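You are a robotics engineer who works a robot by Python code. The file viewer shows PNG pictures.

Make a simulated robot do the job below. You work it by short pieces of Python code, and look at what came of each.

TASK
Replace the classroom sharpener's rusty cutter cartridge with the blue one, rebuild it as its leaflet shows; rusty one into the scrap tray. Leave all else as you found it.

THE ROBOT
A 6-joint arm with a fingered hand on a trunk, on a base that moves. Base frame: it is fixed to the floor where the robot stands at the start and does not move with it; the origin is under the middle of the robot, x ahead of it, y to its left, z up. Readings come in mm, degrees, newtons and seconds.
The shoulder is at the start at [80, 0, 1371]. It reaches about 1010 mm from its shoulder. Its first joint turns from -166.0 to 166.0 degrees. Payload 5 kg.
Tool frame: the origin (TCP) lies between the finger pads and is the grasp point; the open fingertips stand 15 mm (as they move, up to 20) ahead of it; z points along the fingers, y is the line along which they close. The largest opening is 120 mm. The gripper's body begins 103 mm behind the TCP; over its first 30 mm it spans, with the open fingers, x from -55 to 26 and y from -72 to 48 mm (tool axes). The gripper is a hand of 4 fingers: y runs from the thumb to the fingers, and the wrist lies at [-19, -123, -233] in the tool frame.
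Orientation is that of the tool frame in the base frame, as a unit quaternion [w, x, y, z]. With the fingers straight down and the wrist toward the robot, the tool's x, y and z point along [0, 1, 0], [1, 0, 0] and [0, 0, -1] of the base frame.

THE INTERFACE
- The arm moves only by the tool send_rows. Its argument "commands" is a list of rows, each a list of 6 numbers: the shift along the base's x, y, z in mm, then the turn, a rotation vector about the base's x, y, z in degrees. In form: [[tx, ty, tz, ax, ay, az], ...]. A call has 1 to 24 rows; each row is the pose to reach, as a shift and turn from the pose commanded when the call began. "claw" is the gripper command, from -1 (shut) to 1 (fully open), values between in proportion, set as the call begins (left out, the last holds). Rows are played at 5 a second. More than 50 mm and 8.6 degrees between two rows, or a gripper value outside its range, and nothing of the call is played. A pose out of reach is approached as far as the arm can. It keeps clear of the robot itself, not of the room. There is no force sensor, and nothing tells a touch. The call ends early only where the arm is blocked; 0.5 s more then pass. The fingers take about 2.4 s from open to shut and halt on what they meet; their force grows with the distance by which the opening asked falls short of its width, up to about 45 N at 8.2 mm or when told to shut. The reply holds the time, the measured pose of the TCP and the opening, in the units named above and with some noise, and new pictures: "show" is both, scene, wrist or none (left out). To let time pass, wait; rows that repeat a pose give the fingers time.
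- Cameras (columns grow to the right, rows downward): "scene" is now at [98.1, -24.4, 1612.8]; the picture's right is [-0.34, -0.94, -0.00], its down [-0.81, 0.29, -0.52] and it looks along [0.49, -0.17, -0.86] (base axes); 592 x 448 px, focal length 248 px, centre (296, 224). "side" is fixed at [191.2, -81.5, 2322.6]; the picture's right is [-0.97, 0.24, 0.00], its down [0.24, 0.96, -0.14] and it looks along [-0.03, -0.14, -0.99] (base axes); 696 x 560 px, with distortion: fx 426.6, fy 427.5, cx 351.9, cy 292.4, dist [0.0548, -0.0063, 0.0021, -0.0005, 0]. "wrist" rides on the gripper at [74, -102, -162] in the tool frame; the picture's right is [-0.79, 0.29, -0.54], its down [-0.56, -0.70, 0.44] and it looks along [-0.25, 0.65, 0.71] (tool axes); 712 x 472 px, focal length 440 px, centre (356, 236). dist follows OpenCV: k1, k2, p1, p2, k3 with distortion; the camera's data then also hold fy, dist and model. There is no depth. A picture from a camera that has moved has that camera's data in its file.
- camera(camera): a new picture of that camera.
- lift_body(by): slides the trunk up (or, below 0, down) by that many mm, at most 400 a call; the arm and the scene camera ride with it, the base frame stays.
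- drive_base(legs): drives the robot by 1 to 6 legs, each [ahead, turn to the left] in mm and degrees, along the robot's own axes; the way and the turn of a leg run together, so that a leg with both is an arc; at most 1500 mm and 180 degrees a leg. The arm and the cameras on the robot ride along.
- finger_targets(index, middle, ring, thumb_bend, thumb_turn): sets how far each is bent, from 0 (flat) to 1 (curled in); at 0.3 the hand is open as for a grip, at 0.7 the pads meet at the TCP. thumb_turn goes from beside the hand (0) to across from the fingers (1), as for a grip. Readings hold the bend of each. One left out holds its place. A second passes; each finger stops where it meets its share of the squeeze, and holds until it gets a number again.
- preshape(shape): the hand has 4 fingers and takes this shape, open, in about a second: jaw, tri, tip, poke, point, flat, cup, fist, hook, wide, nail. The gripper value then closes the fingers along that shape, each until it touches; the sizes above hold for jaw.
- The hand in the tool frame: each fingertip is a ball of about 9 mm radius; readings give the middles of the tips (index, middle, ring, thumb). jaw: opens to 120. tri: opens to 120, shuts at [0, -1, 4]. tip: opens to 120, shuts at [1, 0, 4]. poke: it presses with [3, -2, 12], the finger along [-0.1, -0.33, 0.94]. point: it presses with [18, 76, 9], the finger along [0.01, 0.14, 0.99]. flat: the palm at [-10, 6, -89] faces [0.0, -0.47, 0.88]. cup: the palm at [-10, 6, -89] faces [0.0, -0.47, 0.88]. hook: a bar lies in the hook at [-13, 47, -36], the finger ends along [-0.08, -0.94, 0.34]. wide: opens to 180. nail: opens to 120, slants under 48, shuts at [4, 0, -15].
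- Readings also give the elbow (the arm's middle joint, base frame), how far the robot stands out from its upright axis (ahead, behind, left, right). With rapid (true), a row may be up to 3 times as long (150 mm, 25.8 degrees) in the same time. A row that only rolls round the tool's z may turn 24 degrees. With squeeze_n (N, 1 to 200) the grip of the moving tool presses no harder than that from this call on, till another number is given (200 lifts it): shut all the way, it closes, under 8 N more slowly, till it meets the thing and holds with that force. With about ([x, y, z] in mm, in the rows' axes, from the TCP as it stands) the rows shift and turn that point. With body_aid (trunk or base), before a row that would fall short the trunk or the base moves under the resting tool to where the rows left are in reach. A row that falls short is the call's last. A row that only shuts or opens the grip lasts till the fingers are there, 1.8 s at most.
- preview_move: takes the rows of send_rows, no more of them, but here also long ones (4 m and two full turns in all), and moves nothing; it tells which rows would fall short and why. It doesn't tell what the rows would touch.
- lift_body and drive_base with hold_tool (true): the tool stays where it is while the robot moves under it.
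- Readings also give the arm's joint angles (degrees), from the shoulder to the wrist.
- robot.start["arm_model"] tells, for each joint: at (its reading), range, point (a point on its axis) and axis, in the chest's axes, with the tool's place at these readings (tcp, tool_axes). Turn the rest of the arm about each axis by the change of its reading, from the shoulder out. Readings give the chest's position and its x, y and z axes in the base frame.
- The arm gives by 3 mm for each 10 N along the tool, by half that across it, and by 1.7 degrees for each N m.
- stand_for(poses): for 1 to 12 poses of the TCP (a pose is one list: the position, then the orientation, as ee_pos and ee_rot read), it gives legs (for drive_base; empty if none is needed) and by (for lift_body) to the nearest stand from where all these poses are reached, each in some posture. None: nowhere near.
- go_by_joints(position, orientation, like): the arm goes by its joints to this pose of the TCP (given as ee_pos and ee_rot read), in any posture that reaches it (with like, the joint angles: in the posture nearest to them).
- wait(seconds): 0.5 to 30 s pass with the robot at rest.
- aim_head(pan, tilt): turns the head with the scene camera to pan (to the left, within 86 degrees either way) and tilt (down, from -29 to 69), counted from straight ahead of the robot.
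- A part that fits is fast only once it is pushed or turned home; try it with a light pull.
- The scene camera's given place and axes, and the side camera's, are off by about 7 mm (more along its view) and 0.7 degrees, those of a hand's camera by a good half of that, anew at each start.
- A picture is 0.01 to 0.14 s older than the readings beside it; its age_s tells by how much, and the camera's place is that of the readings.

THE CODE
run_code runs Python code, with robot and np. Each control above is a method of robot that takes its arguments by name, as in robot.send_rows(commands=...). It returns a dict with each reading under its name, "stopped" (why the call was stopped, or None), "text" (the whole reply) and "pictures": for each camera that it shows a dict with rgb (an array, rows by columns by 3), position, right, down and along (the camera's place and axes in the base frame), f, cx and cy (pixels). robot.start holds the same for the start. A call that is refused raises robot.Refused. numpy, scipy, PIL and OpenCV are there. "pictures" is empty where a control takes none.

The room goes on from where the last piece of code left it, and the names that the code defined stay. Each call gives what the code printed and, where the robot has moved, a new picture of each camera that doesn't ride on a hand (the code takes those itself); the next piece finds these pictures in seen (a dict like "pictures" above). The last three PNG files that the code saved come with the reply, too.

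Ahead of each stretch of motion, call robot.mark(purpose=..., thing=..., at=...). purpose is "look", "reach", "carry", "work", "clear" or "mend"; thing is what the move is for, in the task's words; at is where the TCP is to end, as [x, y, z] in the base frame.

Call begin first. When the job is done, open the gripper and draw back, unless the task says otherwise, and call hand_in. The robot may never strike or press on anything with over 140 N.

Request:
begin()

```text
The code runs in /workdir/runs/start0.
time_s: 0.0
ee_pos: [440.7, -401.2, 971.2]
ee_rot: [0.0, 0.707, 0.707, 0.0]
gripper_width: 119.6
shape: jaw
bend: [0.3, 0.3, 0.3, 0.3, 0.97]
fingertips: [[8.7, 68.6, 3.7], [-14.6, 68.6, 5.7], [-35.8, 68.8, 0.5], [0.1, -69.7, 2.7]]
joint angles: [60.5, 23.7, 0.0, 106.8, 33.2, -107.0, -43.9]
elbow: [179.9, -173.4, 1014.4]
trunk travel left (down, up): [-650.0, 190.0]
robot x, y, heading: [2.3, 0.2, -0.1]
stands out: [532.0, 296.0, 338.0, 475.0]
chest position: [0.5, -0.4, 1370.0]
chest axes: [[1.0, 0.0, 0.0], [0.0, 1.0, 0.0001], [0.0, -0.0001, 1.0]]
head pan, tilt: [-19.6, 58.8]
at 0 s; pictures: scene, side
```

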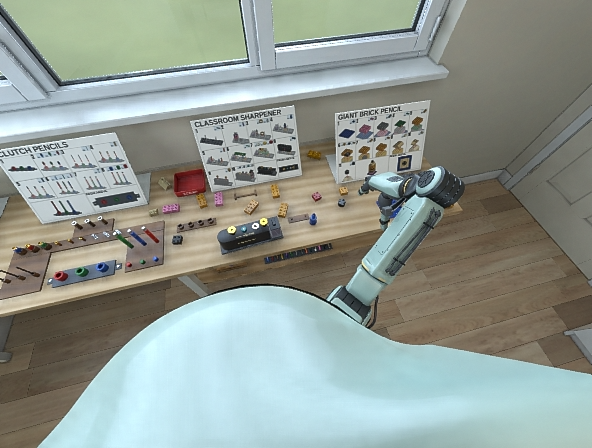

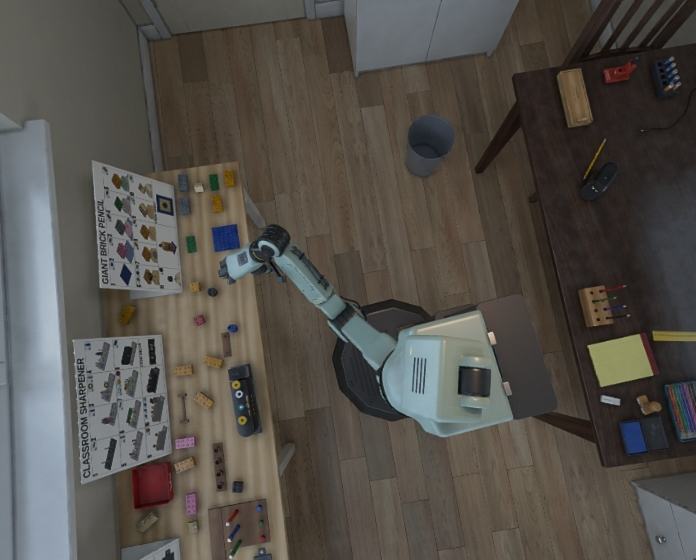

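```python
from PIL import Image
import cv2, json
print(robot.start.keys())
print(robot.start['arm_model'])
def save(img,name,box=None,s=1):
    im=Image.fromarray(img)
    if box: im=im.crop(box)
    if s!=1: im=im.resize((int(im.width*s),int(im.height*s)),Image.LANCZOS)
    im.save(name)
P=robot.start['pictures']
for k,v in P.items(): print(k,{a:b for a,b in v.items() if a!='rgb'})
save(P['scene']['rgb'],'a.png',(150,90,350,280),5)
save(P['side']['rgb'],'b.png',(60,300,300,540),4)
r=robot.camera(camera='wrist')
print(r['text'])
w=r['pictures']['wrist']
save(w['rgb'],'c.png',None,1.5)
```

```text
dict_keys(['stopped', 'text', 'time_s', 'ee_pos', 'ee_rot', 'gripper_width', 'shape', 'bend', 'fingertips', 'joint angles', 'elbow', 'trunk travel left (down, up)', 'robot x, y, heading', 'stands out', 'chest position', 'chest axes', 'head pan, tilt', 'pictures', 'arm_model'])
{'at': [60.53, 23.67, 0.0, 106.76, 33.21, -107.0, -43.88], 'range': [[-164.0, 164.0], [-66.0, 124.0], [0.0, 0.0], [2.0, 147.0], [-164.0, 164.0], [-115.0, 115.0], [-172.0, 172.0]], 'point': [[79.9, 0.2, 105.1], [79.9, 0.2, 0.1], [104.1, -42.5, -111.8], [177.8, -173.0, -357.2], [230.9, -267.0, -316.1], [317.4, -420.1, -166.2], [359.5, -420.1, -222.2]], 'axis': [[0.0, -0.0001, -1.0], [-0.8707, -0.4919, 0.0], [0.0, 0.0, 0.0], [-0.8707, -0.4919, 0.0], [0.3744, -0.6627, 0.6486], [-0.5537, -0.7208, -0.4169], [0.6018, -0.0004, -0.7987]], 'slides': [False, False, False, False, False, False, False], 'tcp': [440.3, -400.8, -399.3], 'tool_axes': [[0.0002, 1.0, -0.0003], [1.0, -0.0002, -0.0001], [-0.0001, -0.0003, -1.0]]}
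scene {'position': array([  98.1,  -24.4, 1612.8]), 'right': array([-3.358e-01, -9.419e-01, -1.000e-04]), 'down': array([-0.8057,  0.2873, -0.5179]), 'along': array([ 0.4879, -0.1738, -0.8554]), 'f': 247.8, 'cx': 296.0, 'cy': 224.0, 'age_s': 0.025}
wrist {'position': array([ 338.9, -325.9, 1133.2]), 'right': array([ 0.2888, -0.7884,  0.5431]), 'down': array([-0.6993, -0.5612, -0.4428]), 'along': array([ 0.6539, -0.252 , -0.7134]), 'f': 439.5, 'cx': 356.0, 'cy': 236.0, 'age_s': 0.034}
side {'position': array([ 191.2,  -81.5, 2322.6]), 'right': array([-0.9703,  0.2419,  0.    ]), 'down': array([ 0.2395,  0.9605, -0.1418]), 'along': array([-0.0343, -0.1376, -0.9899]), 'f': 426.6, 'cx': 351.9, 'cy': 292.4, 'fy': 427.5, 'dist': array([ 0.0548, -0.0063,  0.0021, -0.0005,  0.    ]), 'model': 'radial', 'age_s': 0.077}
taken
at 0 s; pictures: a.png, b.png, c.png
```

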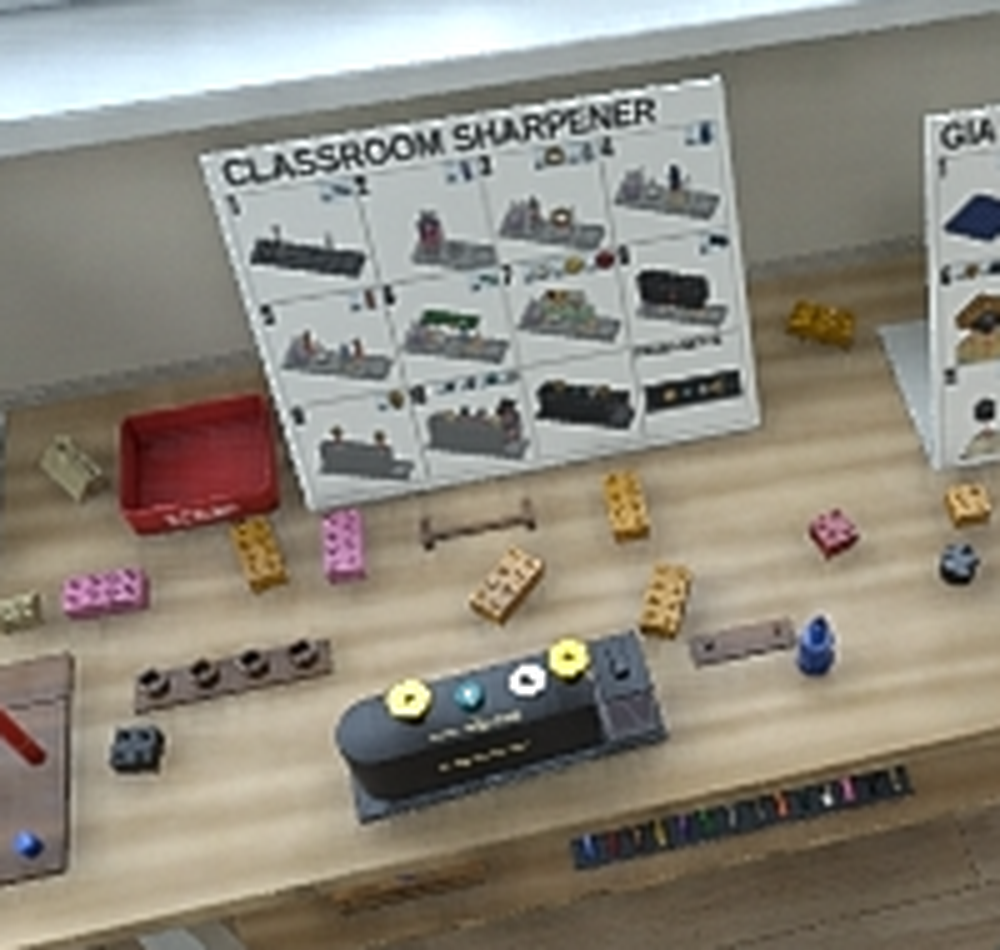

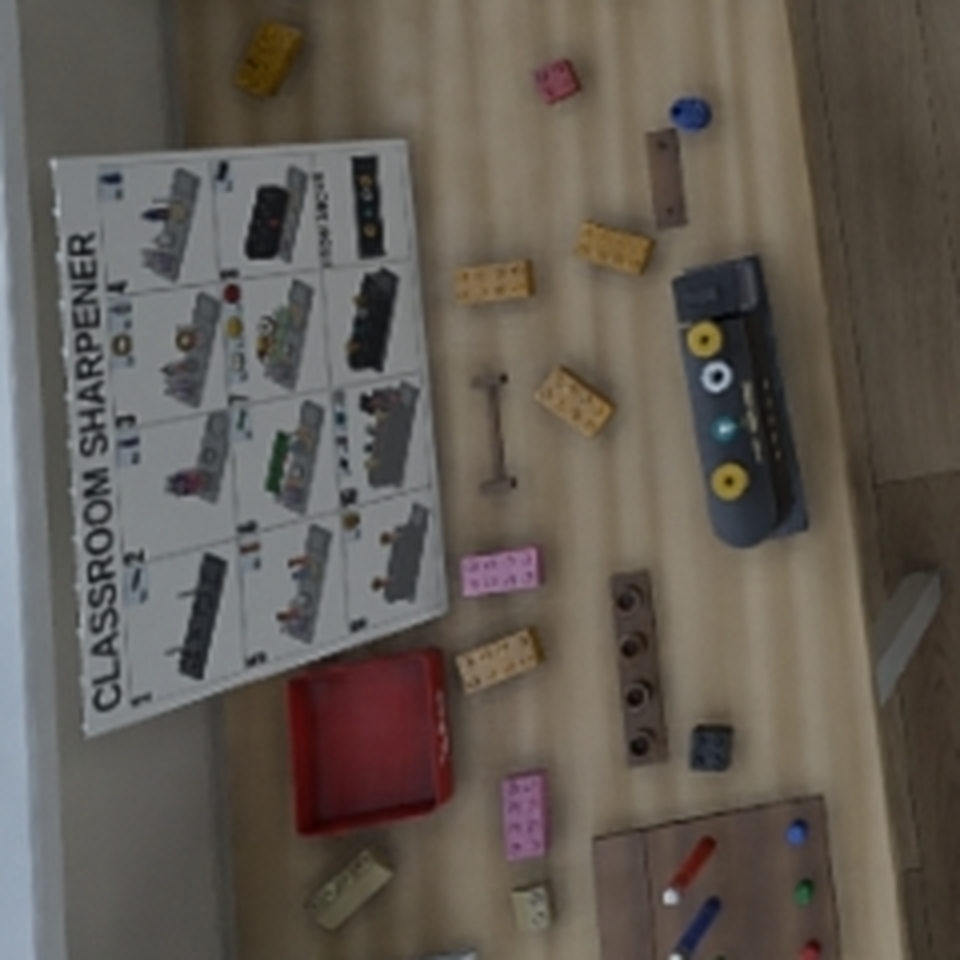

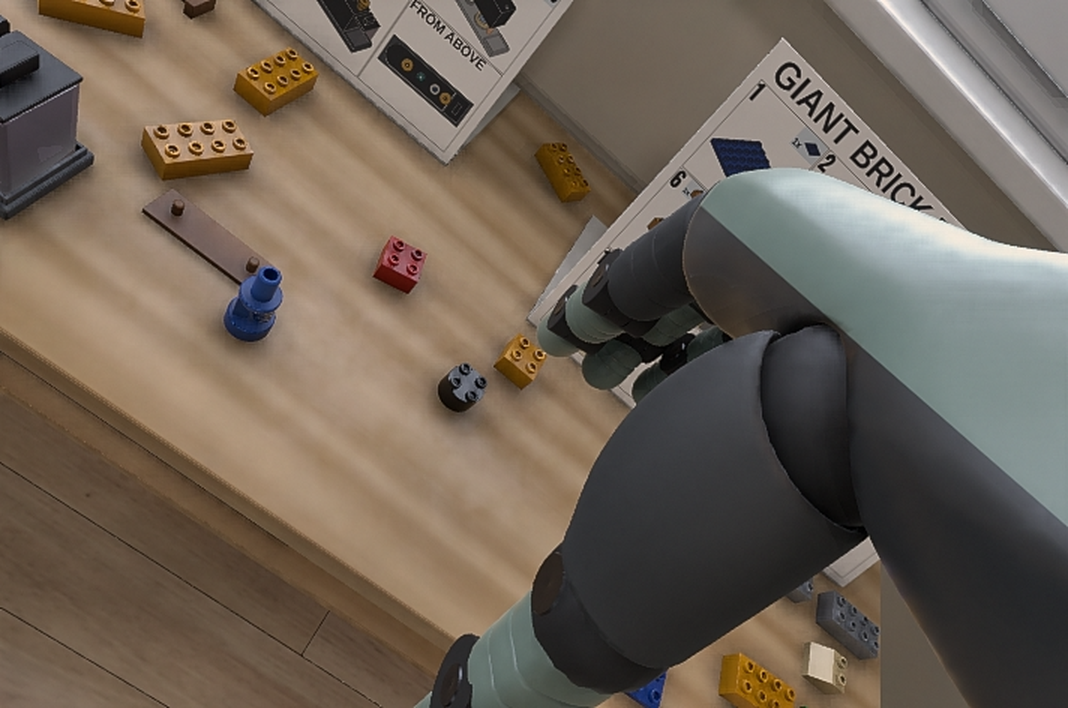

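```python
from scipy.spatial.transform import Rotation as Rot
def ray(c,u,v):
    fy=c.get('fy',c['f'])
    if 'dist' in c:
        K=np.array([[c['f'],0,c['cx']],[0,fy,c['cy']],[0,0,1]])
        x,y=cv2.undistortPoints(np.array([[[u,v]]],float),K,np.array(c['dist']))[0,0]
    else: x,y=(u-c['cx'])/c['f'],(v-c['cy'])/fy
    d=c['along']+x*c['right']+y*c['down']
    return np.array(c['position'],float),d/np.linalg.norm(d)
def onz(c,u,v,z):
    o,d=ray(c,u,v); return o+d*(z-o[2])/d[2]
def proj(c,p):
    p=np.array(p,float)-c['position']
    x,y,z=p@c['right'],p@c['down'],p@c['along']
    x,y=x/z,y/z
    if 'dist' in c:
        k1,k2,p1,p2,k3=c['dist']; r2=x*x+y*y; s=1+k1*r2+k2*r2*r2+k3*r2**3
        x,y=x*s+2*p1*x*y+p2*(r2+2*x*x), y*s+p1*(r2+2*y*y)+2*p2*x*y
    return np.array([c['cx']+c['f']*x,c['cy']+c.get('fy',c['f'])*y])
def tri(obs):
    A=np.zeros((3,3));b=np.zeros(3);R=[]
    for c,u,v in obs:
        o,d=ray(c,u,v);M=np.eye(3)-np.outer(d,d);A+=M;b+=M@o;R.append((o,M))
    p=np.linalg.solve(A,b)
    return p.round(1),[round(float(np.linalg.norm(M@(p-o))),1) for o,M in R]
sc,sd=P['scene'],P['side']
W0=w
S=lambda x,y:(sc,150+x/5,90+y/5)
D=lambda x,y:(sd,60+x/4,300+y/4)
Wv=lambda x,y:(W0,x/1.5,y/1.5)
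print('red brick',tri([S(833,525),D(556,78),Wv(402,258)]))
print('blue top',tri([S(818,625),D(680,112),Wv(270,273)]))
print('pin plate a',tri([S(702,640),D(668,210),Wv(178,205)]))
print('leaflet BR',tri([S(760,427),D(406,141),Wv(446,163)]))
print('leaflet BL',tri([S(310,510),D(447,610)]))
print('leaflet TL',tri([S(200,155),D(86,735)]))
print('leaflet TR',tri([S(720,76),D(52,160)]))
for n,a,b in [('y1',S(408,698),D(729,481)),('teal',S(469,694),D(725,428)),('white',S(527,680),D(716,376)),('y2',S(569,657),D(704,339)),('tray',S(200,465),D(370,740)),('4 rack',S(153,682),D(641,744)),('4rack',S(303,655),D(627,599))]:
    print(n,tri([a,b]))
```

```text
red brick (array([ 706.3, -337.1,  738.6]), [1.8, 3.8, 5.5])
blue top (array([ 591.6, -274.7,  779.1]), [1.6, 3.1, 2.5])
pin plate a (array([ 634.3, -193.7,  730.4]), [3.7, 4.5, 3.7])
leaflet BR (array([ 854.2, -319.9,  720.8]), [4.1, 2.6, 4.2])
leaflet BL (array([887.8,  95.4, 730.5]), [1.5, 1.5])
leaflet TL (array([1032. ,   81.9,  994.3]), [0.3, 0.3])
leaflet TR (array([1002. , -334.5,  987.8]), [3.0, 3.0])
y1 (array([601.6,  43.6, 828.9]), [2.0, 2.0])
teal (array([601.6,   1.7, 810.1]), [1.9, 1.9])
white (array([602. , -42.4, 804.8]), [1.9, 1.9])
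y2 (array([601.7, -76.2, 819.7]), [1.1, 1.1])
tray (array([963. , 180.4, 742.5]), [0.5, 0.5])
4 rack (array([739. , 243.4, 746.8]), [1.6, 1.6])
4rack (array([733.9, 126.5, 732.8]), [1.8, 1.8])
at 0 s; pictures: none, as the robot has not moved
```

```python
def q2R(q): return Rot.from_quat([q[1],q[2],q[3],q[0]])
def R2q(R):
    q=R.as_quat(); return [q[3],q[0],q[1],q[2]]
R0=q2R([0,0.70710678,0.70710678,0])
st=robot.start
Rs=q2R(st['ee_rot'])
camp=R0.inv().apply(W0['position']-np.array(st['ee_pos']))
camA={k:R0.inv().apply(W0[k]) for k in('right','down','along')}
print(camp,camA)
def wcam(p,R):
    c={k:R.apply(v) for k,v in camA.items()}; c['position']=np.array(p)+R.apply(camp); c.update(f=439.5,cx=356.,cy=236.); return c
poly=(np.array([(537,340),(580,285),(700,195),(740,170),(830,170),(1068,250),(1068,708),(420,708),(460,640),(530,595),(560,545),(590,465),(635,405),(580,380)])/1.5).astype(np.float32)
def free(px):
    return min(px[0],712-px[0],px[1],472-px[1],-cv2.pointPolygonTest(poly,(float(px[0]),float(px[1])),True))
BR,BL,TL,TR=map(np.array,[(854,-320,725),(888,95,728),(1032,82,992),(1000,-333,989)])
def LP(a,b): return (BL*(1-a)+BR*a)*(1-b)+(TL*(1-a)+TR*a)*b
nL=np.cross(BR-BL,TL-BL);nL=nL/np.linalg.norm(nL); print(nL)
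from scipy.optimize import minimize
def cost(x,a0,a1):
    p=x[:3];R=Rot.from_rotvec(np.radians(x[3:]))*R0;c=wcam(p,R)
    pen=0;res=[]
    for a in np.linspace(a0,a1,5):
        for b in np.linspace(0.02,0.88,4):
            q=proj(c,LP(a,b));pen+=max(0,10-free(q))**2
            J=np.array([(proj(c,LP(a+1/417,b))-q),(proj(c,LP(a,b+1/300))-q)])
            res.append(np.linalg.svd(J)[1][-1])
    pen+=max(0,930-p[2])**2+max(0,np.linalg.norm(x[3:])-45)**2+max(0,170-abs((p-BL)@nL))**2
    return pen*0.01-np.mean(res)-min(res)
for a0,a1 in[(0,1),(0.5,1),(0,0.5)]:
    best=None
    for s in range(4):
        x0=np.array([650,-250,980,0,-15,10.])+np.random.randn(6)*[40,60,20,10,10,15]
        o=minimize(cost,x0,args=(a0,a1),method='Powell',options=dict(maxfev=1500))
        if best is None or o.fun<best.fun:best=o
    print(a0,a1,best.x.round(0),best.fun)
```

```text
[  75.3 -101.8 -162. ] {'right': array([-0.7884,  0.2888, -0.5431]), 'down': array([-0.5612, -0.6993,  0.4428]), 'along': array([-0.252 ,  0.6539,  0.7134])}
[-0.87443848  0.06816853  0.48032323]
0 1 [ 792. -191. 1132.  -27.  -12.   34.] -1.9095484619940413
0.5 1 [ 826. -296. 1024.  -18.  -13.   27.] -2.3589315223211944
0 0.5 [ 790. -142.  936.    9.  -21.    4.] -2.3682093390120293
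at 0 s; pictures: none, as the robot has not moved
```

```python
from scipy.spatial.transform import Slerp
CUR={'p':np.array(st['ee_pos'],float),'R':R0}
LAST={'r':st}
def rv(v): return Rot.from_rotvec(np.radians(v))
def mkrows(way,step=40,astep=7.0,ease=True,minrows=1):
    ps=[CUR['p']]+[np.array(w[0],float) for w in way]
    Rs=[CUR['R']]
    for w in way: Rs.append(w[1] if w[1] is not None else Rs[-1])
    L=[max(np.linalg.norm(ps[i+1]-ps[i])/step,np.degrees((Rs[i+1]*Rs[i].inv()).magnitude())/astep,1e-6) for i in range(len(way))]
    T=np.concatenate([[0],np.cumsum(L)])
    n=max(int(np.ceil(T[-1]))+(1 if ease and T[-1]>2.5 else 0),minrows)
    if ease and n>3:
        wgt=np.ones(n);wgt[0]=0.6;wgt[-1]=0.45
    else: wgt=np.ones(n)
    ts=np.cumsum(wgt)/wgt.sum()*T[-1]
    sl=Slerp(T,Rot.concatenate(Rs))
    out=[]
    for t in ts:
        t=min(t,T[-1])
        out.append((np.array([np.interp(t,T,[p[k] for p in ps]) for k in range(3)]),sl([t])[0]))
    return out
def torows(poses):
    return [list(map(float,np.concatenate([p-CUR['p'],np.degrees((R*CUR['R'].inv()).as_rotvec())]))) for p,R in poses]
def brief(r):
    print('t',r.get('time_s'),'pos',r['ee_pos'],'rotvs R0',np.degrees((q2R(r['ee_rot'])*R0.inv()).as_rotvec()).round(1),'w',r['gripper_width'],'stop',r['stopped'])
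def play(poses,quiet=False,**kw):
    r=None
    for i in range(0,len(poses),24):
        ch=poses[i:i+24]
        r=robot.send_rows(commands=torows(ch),**kw)
        LAST['r']=r
        if r['stopped']:
            print('STOPPED',r['text']); CUR['p']=np.array(r['ee_pos'],float);CUR['R']=q2R(r['ee_rot']); break
        CUR['p'],CUR['R']=ch[-1][0].copy(),ch[-1][1]
    if not quiet: brief(r)
    return r
def move(way,step=40,astep=7.0,ease=True,minrows=1,**kw):
    return play(mkrows(way,step,astep,ease,minrows),**kw)
def prev(way):
    ps=[(np.array(w[0],float),w[1]) for w in way]
    print(robot.preview_move(commands=torows(ps))['text'])
V1=([815,-290,1015],rv([-15,-14,25])*R0)
V2=([790,-130,945],rv([6,-20,6])*R0)
prev([V1,V2,([600,44,900],R0)])
for V in (V1,V2):
    c=wcam(*V); print([[ (proj(c,LP(a,b)).round(0).tolist(),round(free(proj(c,LP(a,b))))) for a in (0,0.5,1)] for b in (0,0.88)])
```

```text
every row is in reach
fingertips at the last pose, as now bent (base frame): [[668.0, 52.0, 896.0], [669.0, 30.0, 895.0], [669.0, 8.0, 900.0], [531.0, 44.0, 898.0]]
[[([-81.0, -13.0], -81), ([20.0, 209.0], 20), ([121.0, 430.0], 42)], [([201.0, -142.0], -142), ([302.0, 80.0], 80), ([403.0, 300.0], -2)]]
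[[([13.0, 268.0], 13), ([218.0, 415.0], 57), ([413.0, 556.0], -84)], [([207.0, 14.0], 14), ([404.0, 164.0], 10), ([592.0, 307.0], -120)]]
at 0 s; pictures: scene, side
```

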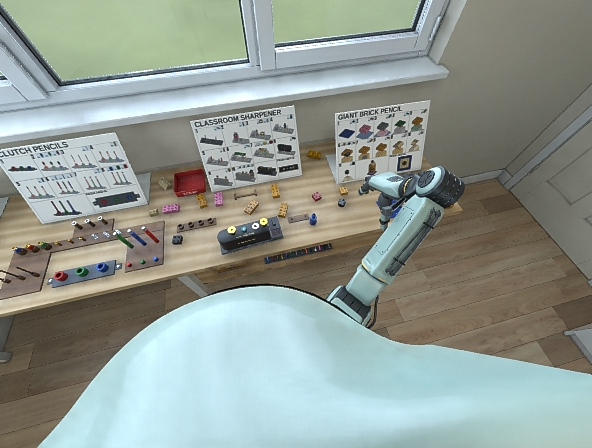

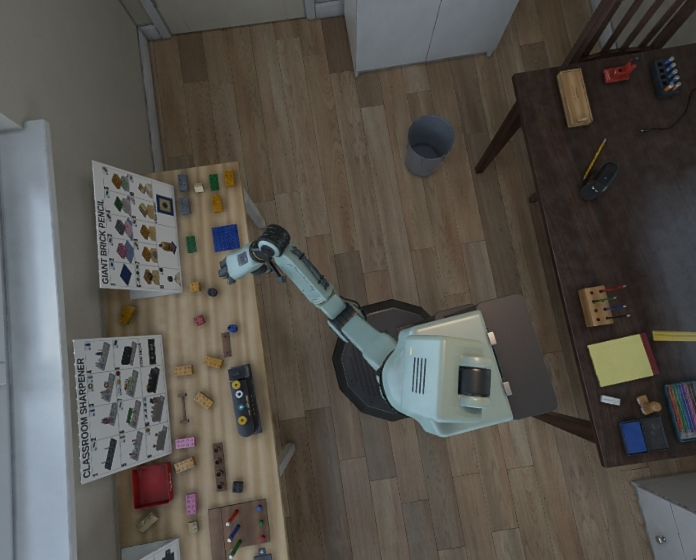

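```python
WP=[]
def wrist(name=None,s=1.5,n=1):
    cs=[robot.camera(camera='wrist')['pictures']['wrist'] for _ in range(n)]
    c=dict(cs[-1]); 
    if n>1: c['rgb']=np.mean([x['rgb'].astype(float) for x in cs],0).round().astype(np.uint8)
    for k in('position','right','down','along'): c[k]=np.mean([x[k] for x in cs],0)
    WP.append(c)
    if name: save(c['rgb'],name,None,s)
    print('wrist pic',len(WP)-1,c['position'].round(1))
    return c
def rectify(c,fn,W,H):
    uu,vv=np.meshgrid(np.arange(W),np.arange(H))
    Pp=fn(uu[...,None],vv[...,None])-c['position']
    x,y,z=Pp@c['right'],Pp@c['down'],Pp@c['along']
    x=x/z;y=y/z
    if 'dist' in c:
        k1,k2,p1,p2,k3=c['dist']; r2=x*x+y*y; s=1+k1*r2+k2*r2*r2+k3*r2**3
        x,y=x*s+2*p1*x*y+p2*(r2+2*x*x), y*s+p1*(r2+2*y*y)+2*p2*x*y
    return cv2.remap(c['rgb'],(c['cx']+c['f']*x).astype(np.float32),(c['cy']+c.get('fy',c['f'])*y).astype(np.float32),cv2.INTER_LANCZOS4)
def leaf(c,a0,a1,b0,b1,s=4):
    W=int((a1-a0)*417*s);H=int((b1-b0)*303*s)
    return rectify(c,lambda u,v:LP(a0+(a1-a0)*u/W,b1-(b1-b0)*v/H),W,H)
robot.mark(purpose='look',thing="sharpener's leaflet",at=V1[0])
move([V1],claw=-0.2)
c=wrist('a.png',n=6)
save(leaf(c,0.3,1.03,-0.03,1.0,4.5),'b.png')
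```

```text
t 2.7 pos [813.4, -290.4, 1017.5] rotvs R0 [-15.  -13.7  25. ] w 47.2 stop None
wrist pic 0 [ 650.7 -239.6 1129.2]
at 3 s; pictures: scene, side, a.png, b.png
```

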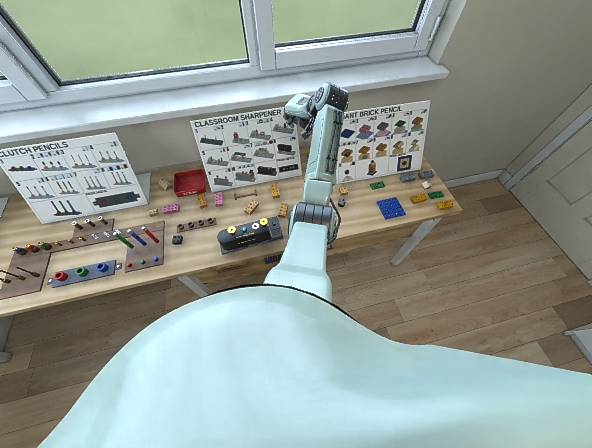

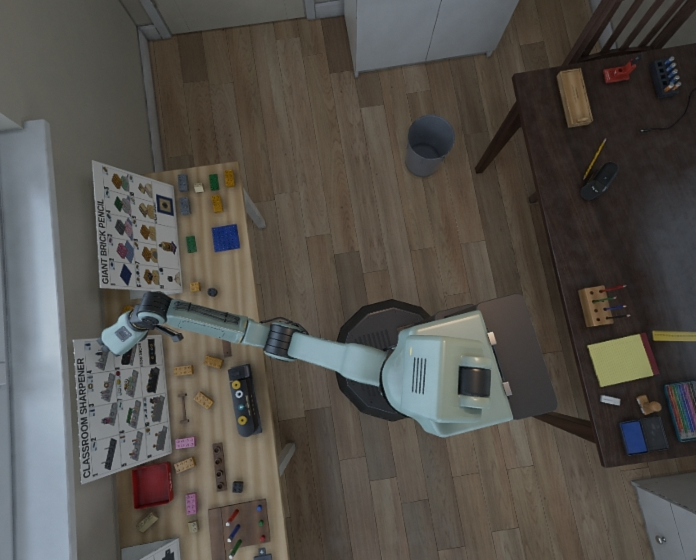

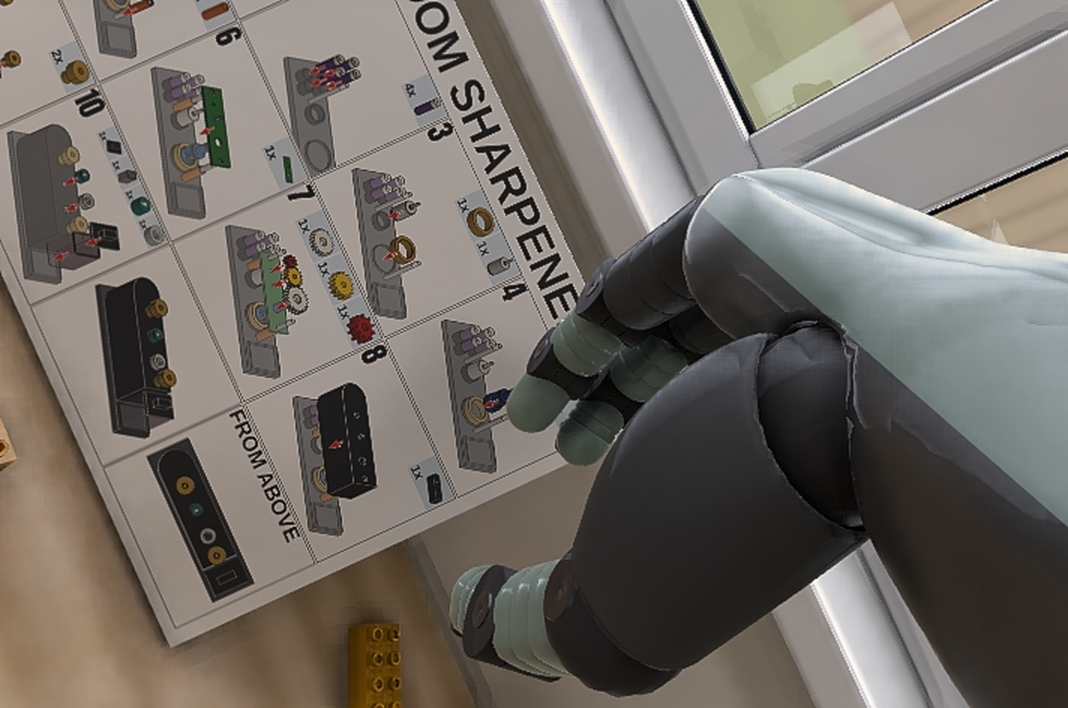

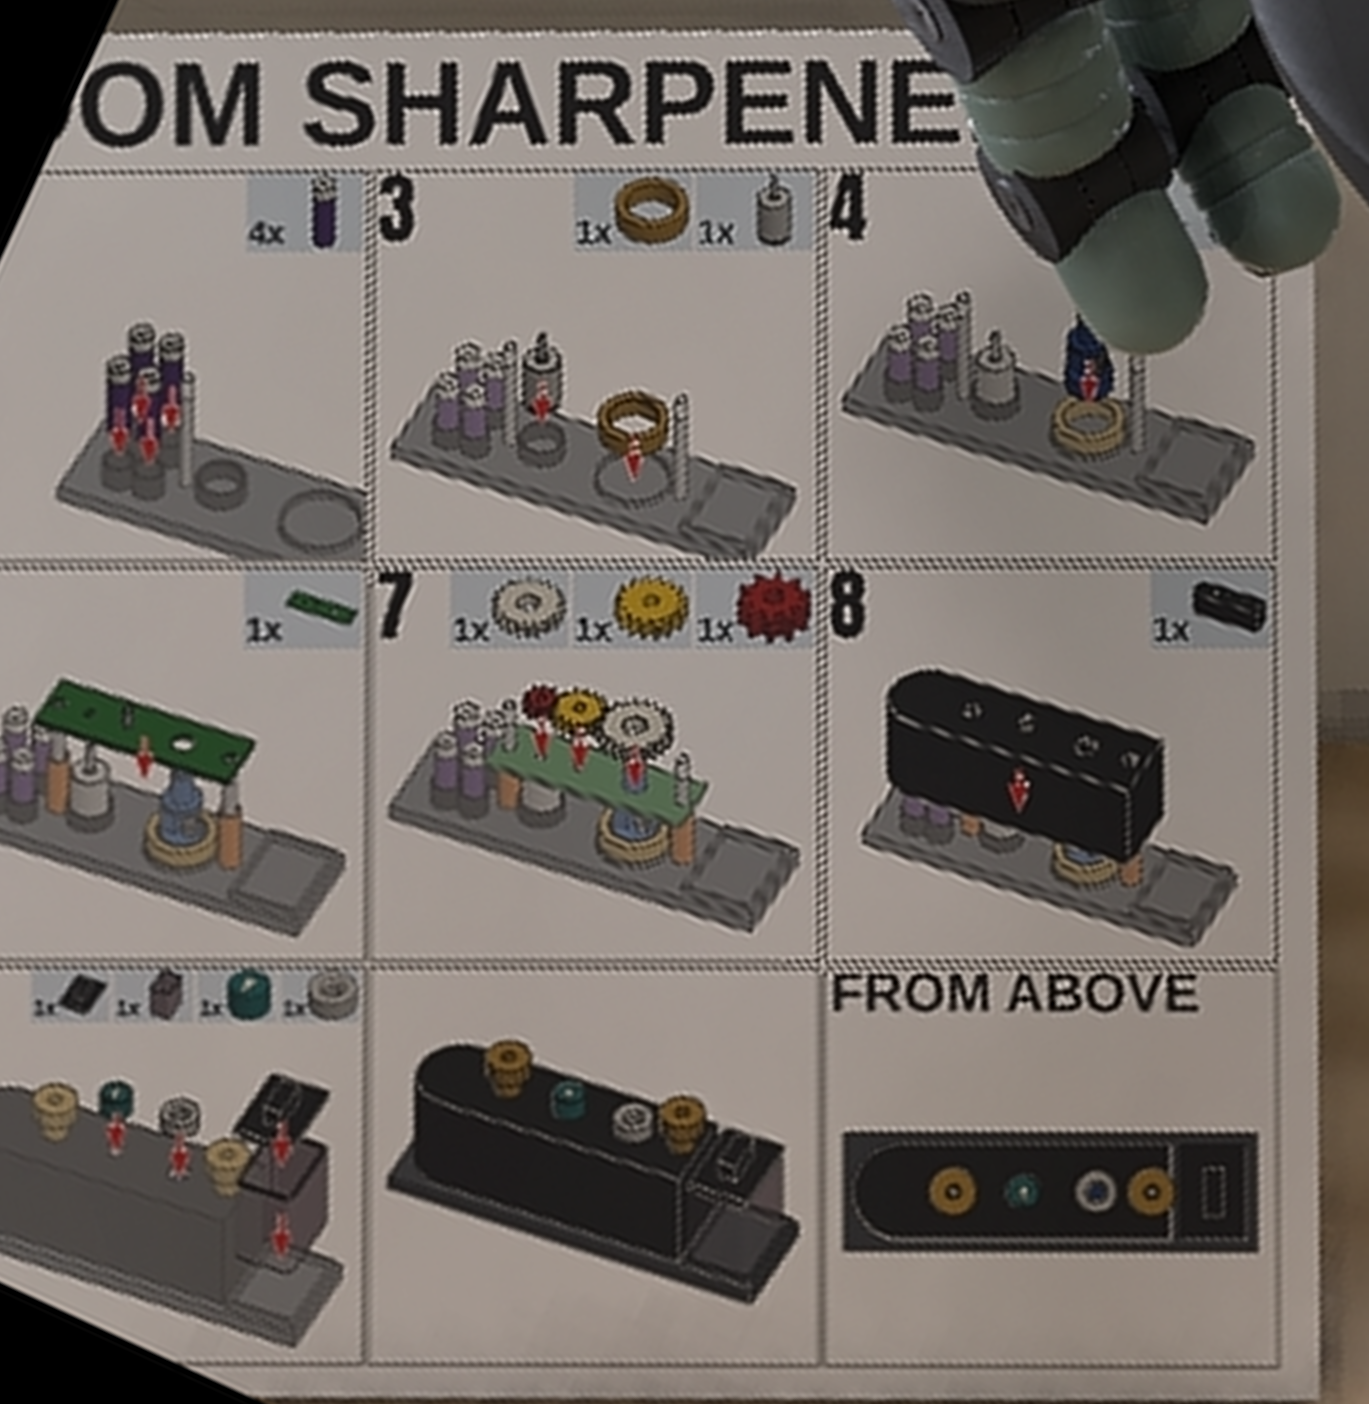

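```python
V2=([760,-95,935],rv([6,-17,4])*R0)
c=wcam(*V2); print([[ (proj(c,LP(a,b)).round(0).tolist(),round(free(proj(c,LP(a,b))))) for a in (0,0.25,0.5)] for b in (0,0.88)])
robot.mark(purpose='look',thing="sharpener's leaflet",at=V2[0])
move([V2])
c=wrist('a.png',n=6)
save(leaf(c,-0.03,0.6,-0.03,1.0,4.5),'b.png')
```

```text
[[([83.0, 255.0], 83), ([181.0, 323.0], 149), ([275.0, 388.0], 50)], [([256.0, 9.0], 9), ([353.0, 82.0], 82), ([447.0, 153.0], -6)]]
t 4.7 pos [761.9, -94.8, 933.7] rotvs R0 [  6.  -16.9   4. ] w 47.2 stop None
wrist pic 1 [ 611.1  -45.5 1064.5]
at 5 s; pictures: scene, side, a.png, b.png
```

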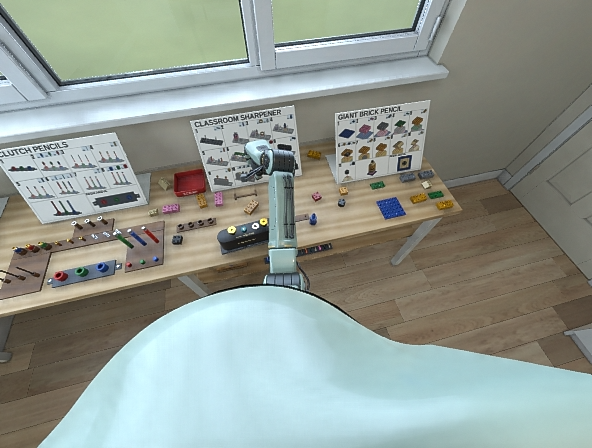

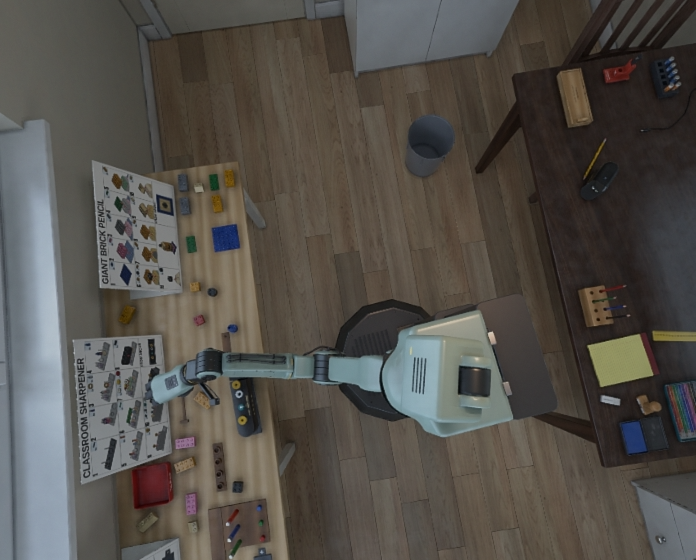

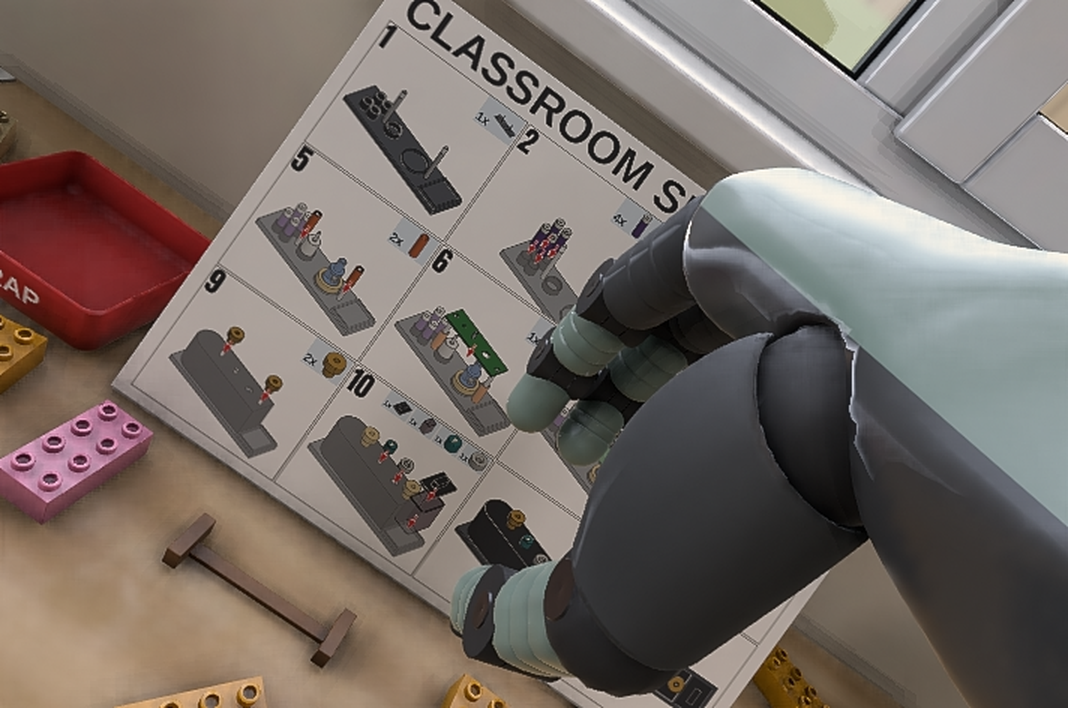

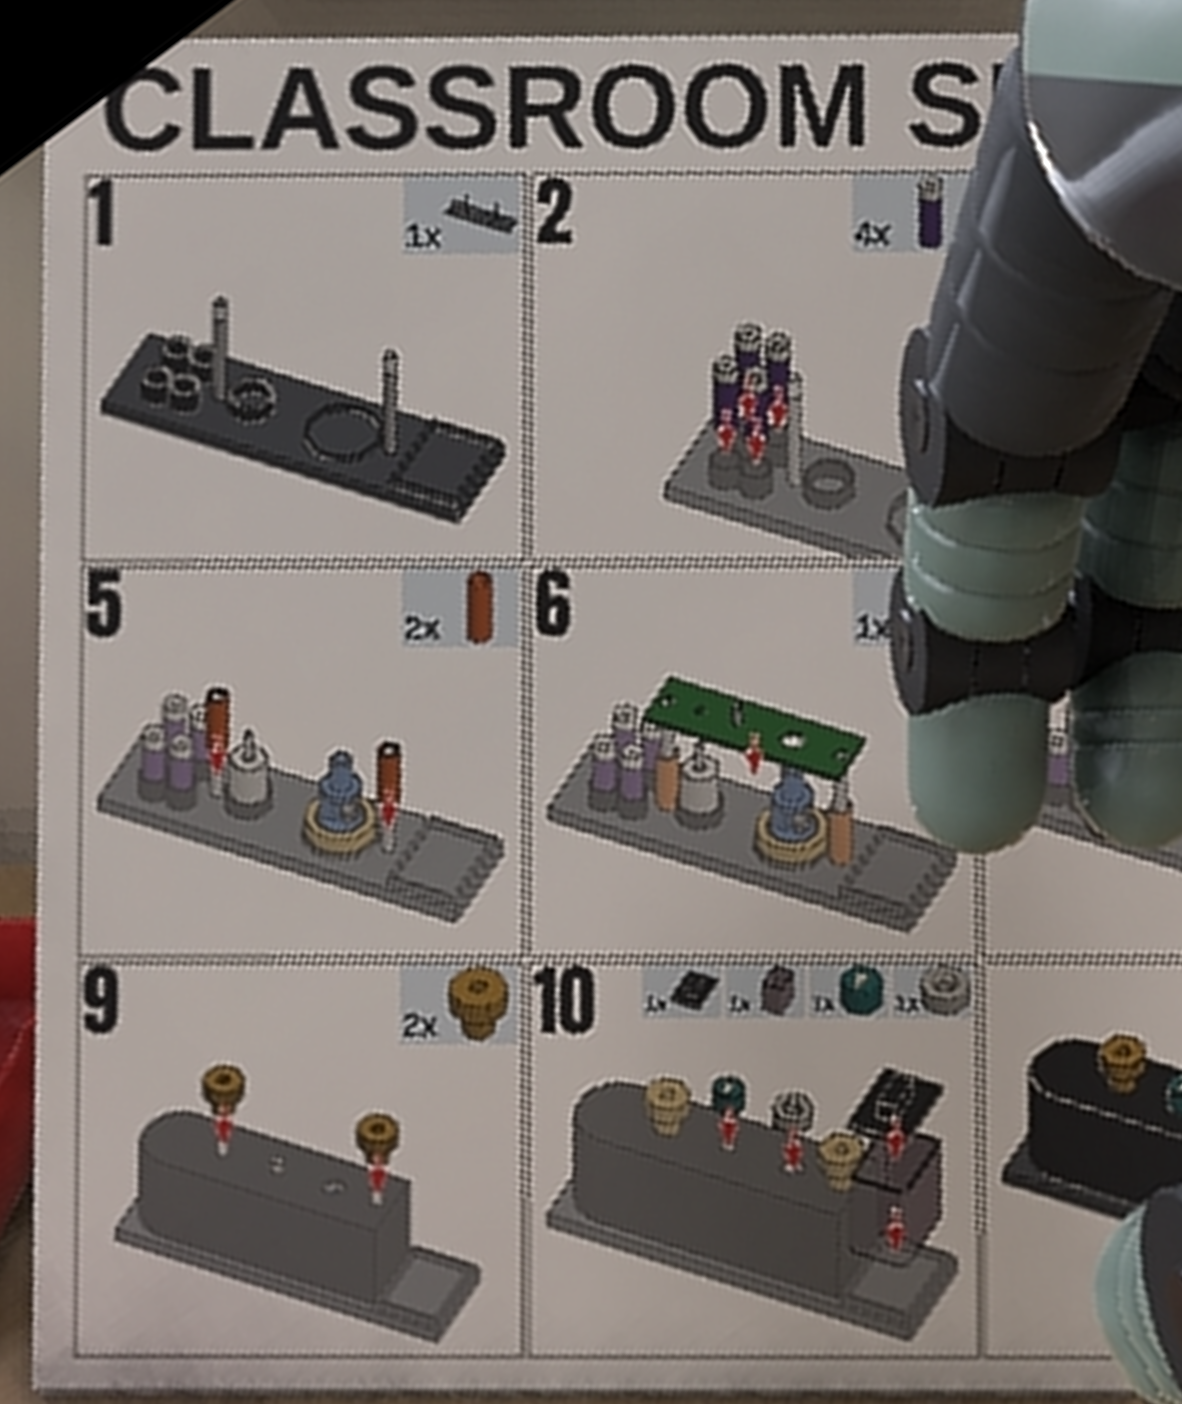

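```python
robot.mark(purpose='reach',thing='right thumb nut of the sharpener',at=[600,-76,820])
r=robot.preshape(shape='tri'); print(r['text'])
V3=([585,-135,915],R0)
r=move([V3],claw=0.0)
print(r['fingertips'],r['bend'])
c=wrist('a.png',s=2,n=6)
```

```text
time_s: 5.6
ee_pos: [761.7, -94.7, 933.7]
ee_rot: [0.067, 0.674, 0.723, 0.141]
gripper_width: 119.6
shape: tri
bend: [0.3, 0.3, 0.92, 0.3, 0.97]
fingertips: [[10.3, 67.9, 4.2], [-11.1, 68.7, 4.8], [-32.7, -8.6, -58.8], [0.0, -68.8, 3.3]]
joint angles: [16.5, 23.0, 0.0, 91.6, 22.5, -64.8, -18.8]
elbow: [268.3, -54.3, 1008.8]
trunk travel left (down, up): [-650.0, 190.0]
robot x, y, heading: [2.3, 0.2, -0.1]
stands out: [846.0, 296.0, 338.0, 338.0]
chest position: [0.4, -0.3, 1370.0]
chest axes: [[1.0, 0.0, 0.0], [0.0, 1.0, 0.0001], [0.0, -0.0001, 1.0]]
head pan, tilt: [-19.6, 58.8]
t 7.3 pos [585.8, -133.8, 913.0] rotvs R0 [ 0.2 -0.2  0. ] w 59.8 stop None
[[11.1, 38.7, 4.9], [-12.0, 38.5, 5.2], [-32.8, -8.5, -65.5], [-0.7, -40.9, 2.9]] [0.5, 0.5, 0.95, 0.5, 1.0]
wrist pic 2 [ 483.6  -59.5 1074.9]
at 7 s; pictures: scene, side, a.png
```

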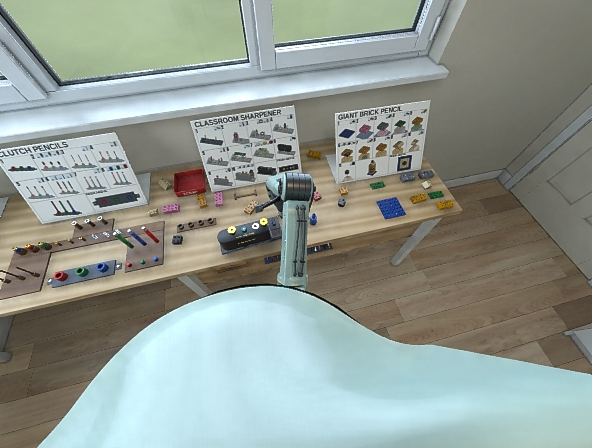

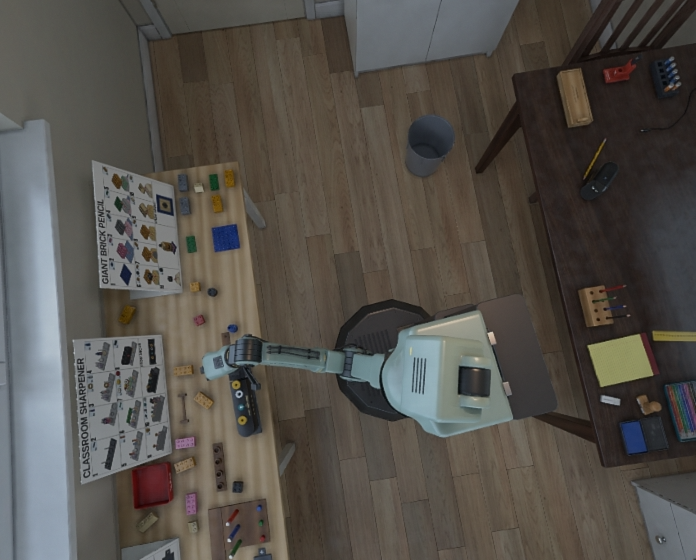

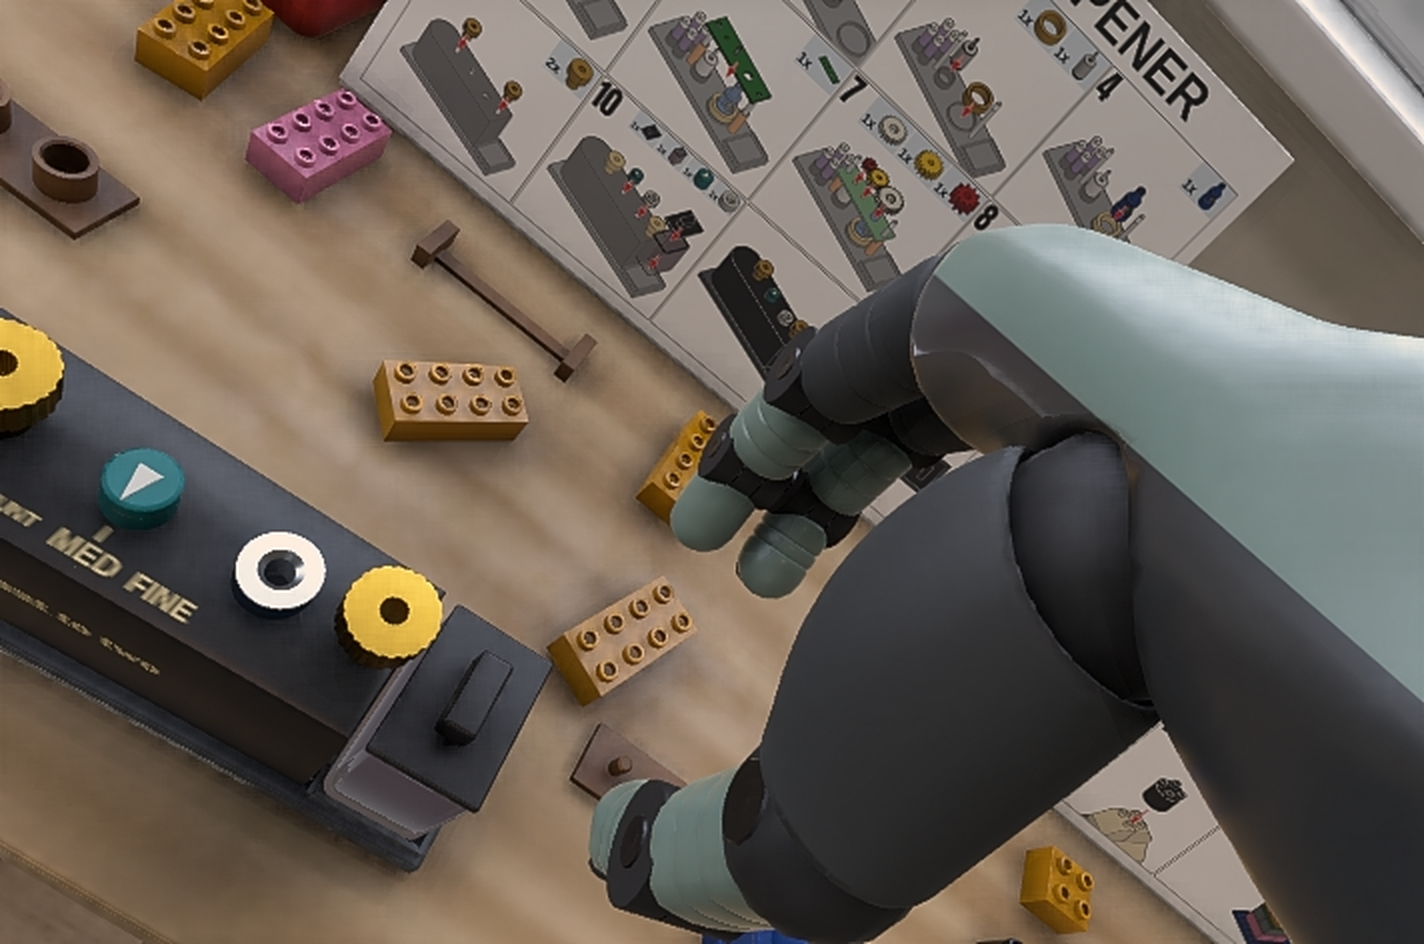

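```python
def overlay(c,pts,name,box=None,s=3,circ=[],lines=[]):
    from PIL import ImageDraw
    im=Image.fromarray(c['rgb'])
    box=box or (0,0,im.width,im.height)
    im=im.crop(box); im=im.resize((int(im.width*s),int(im.height*s)),Image.LANCZOS)
    d=ImageDraw.Draw(im)
    f=lambda p:tuple((proj(c,p)+OFF-np.array(box[:2]))*s)
    for p in pts:
        x,y=f(p); d.line([x-5,y,x+5,y],fill='red');d.line([x,y-5,x,y+5],fill='red')
    for ctr,rad in circ:
        d.line([f(np.array(ctr)+rad*np.array([np.cos(t),np.sin(t),0])) for t in np.linspace(0,2*np.pi,60)],fill='lime')
    for L in lines: d.line([f(p) for p in L],fill='cyan')
    im.save(name)
OFF=0.0
def sphere(c,ctr,rad):
    d=ctr-c['position'];d/=np.linalg.norm(d);a=np.cross(d,[0,0,1]);a/=np.linalg.norm(a);b=np.cross(d,a)
    return [ctr+rad*(a*np.cos(t)+b*np.sin(t)) for t in np.linspace(0,2*np.pi,50)]
rs=[robot.camera(camera='wrist') for _ in range(3)]
print(rs[0].keys())
for x in rs: print(x['pictures']['wrist']['position'],x['pictures']['wrist']['along'])
c=WP[2]
r=LAST['r']
tips=[np.array(r['ee_pos'])+q2R(r['ee_rot']).apply(t) for t in r['fingertips']]
overlay(c,tips,'a.png',(270,200,450,470),5,lines=[sphere(c,t,9) for t in tips])
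save(c['rgb'],'b.png',(0,140,300,450),4.5)
```

```text
dict_keys(['stopped', 'text', 'taken', 'pictures'])
[ 483.6  -59.5 1074.9] [ 0.6544 -0.2503 -0.7135]
[ 483.6  -59.5 1074.9] [ 0.6544 -0.2503 -0.7135]
[ 483.6  -59.5 1074.9] [ 0.6544 -0.2503 -0.7135]
at 7 s; pictures: a.png, b.png
```

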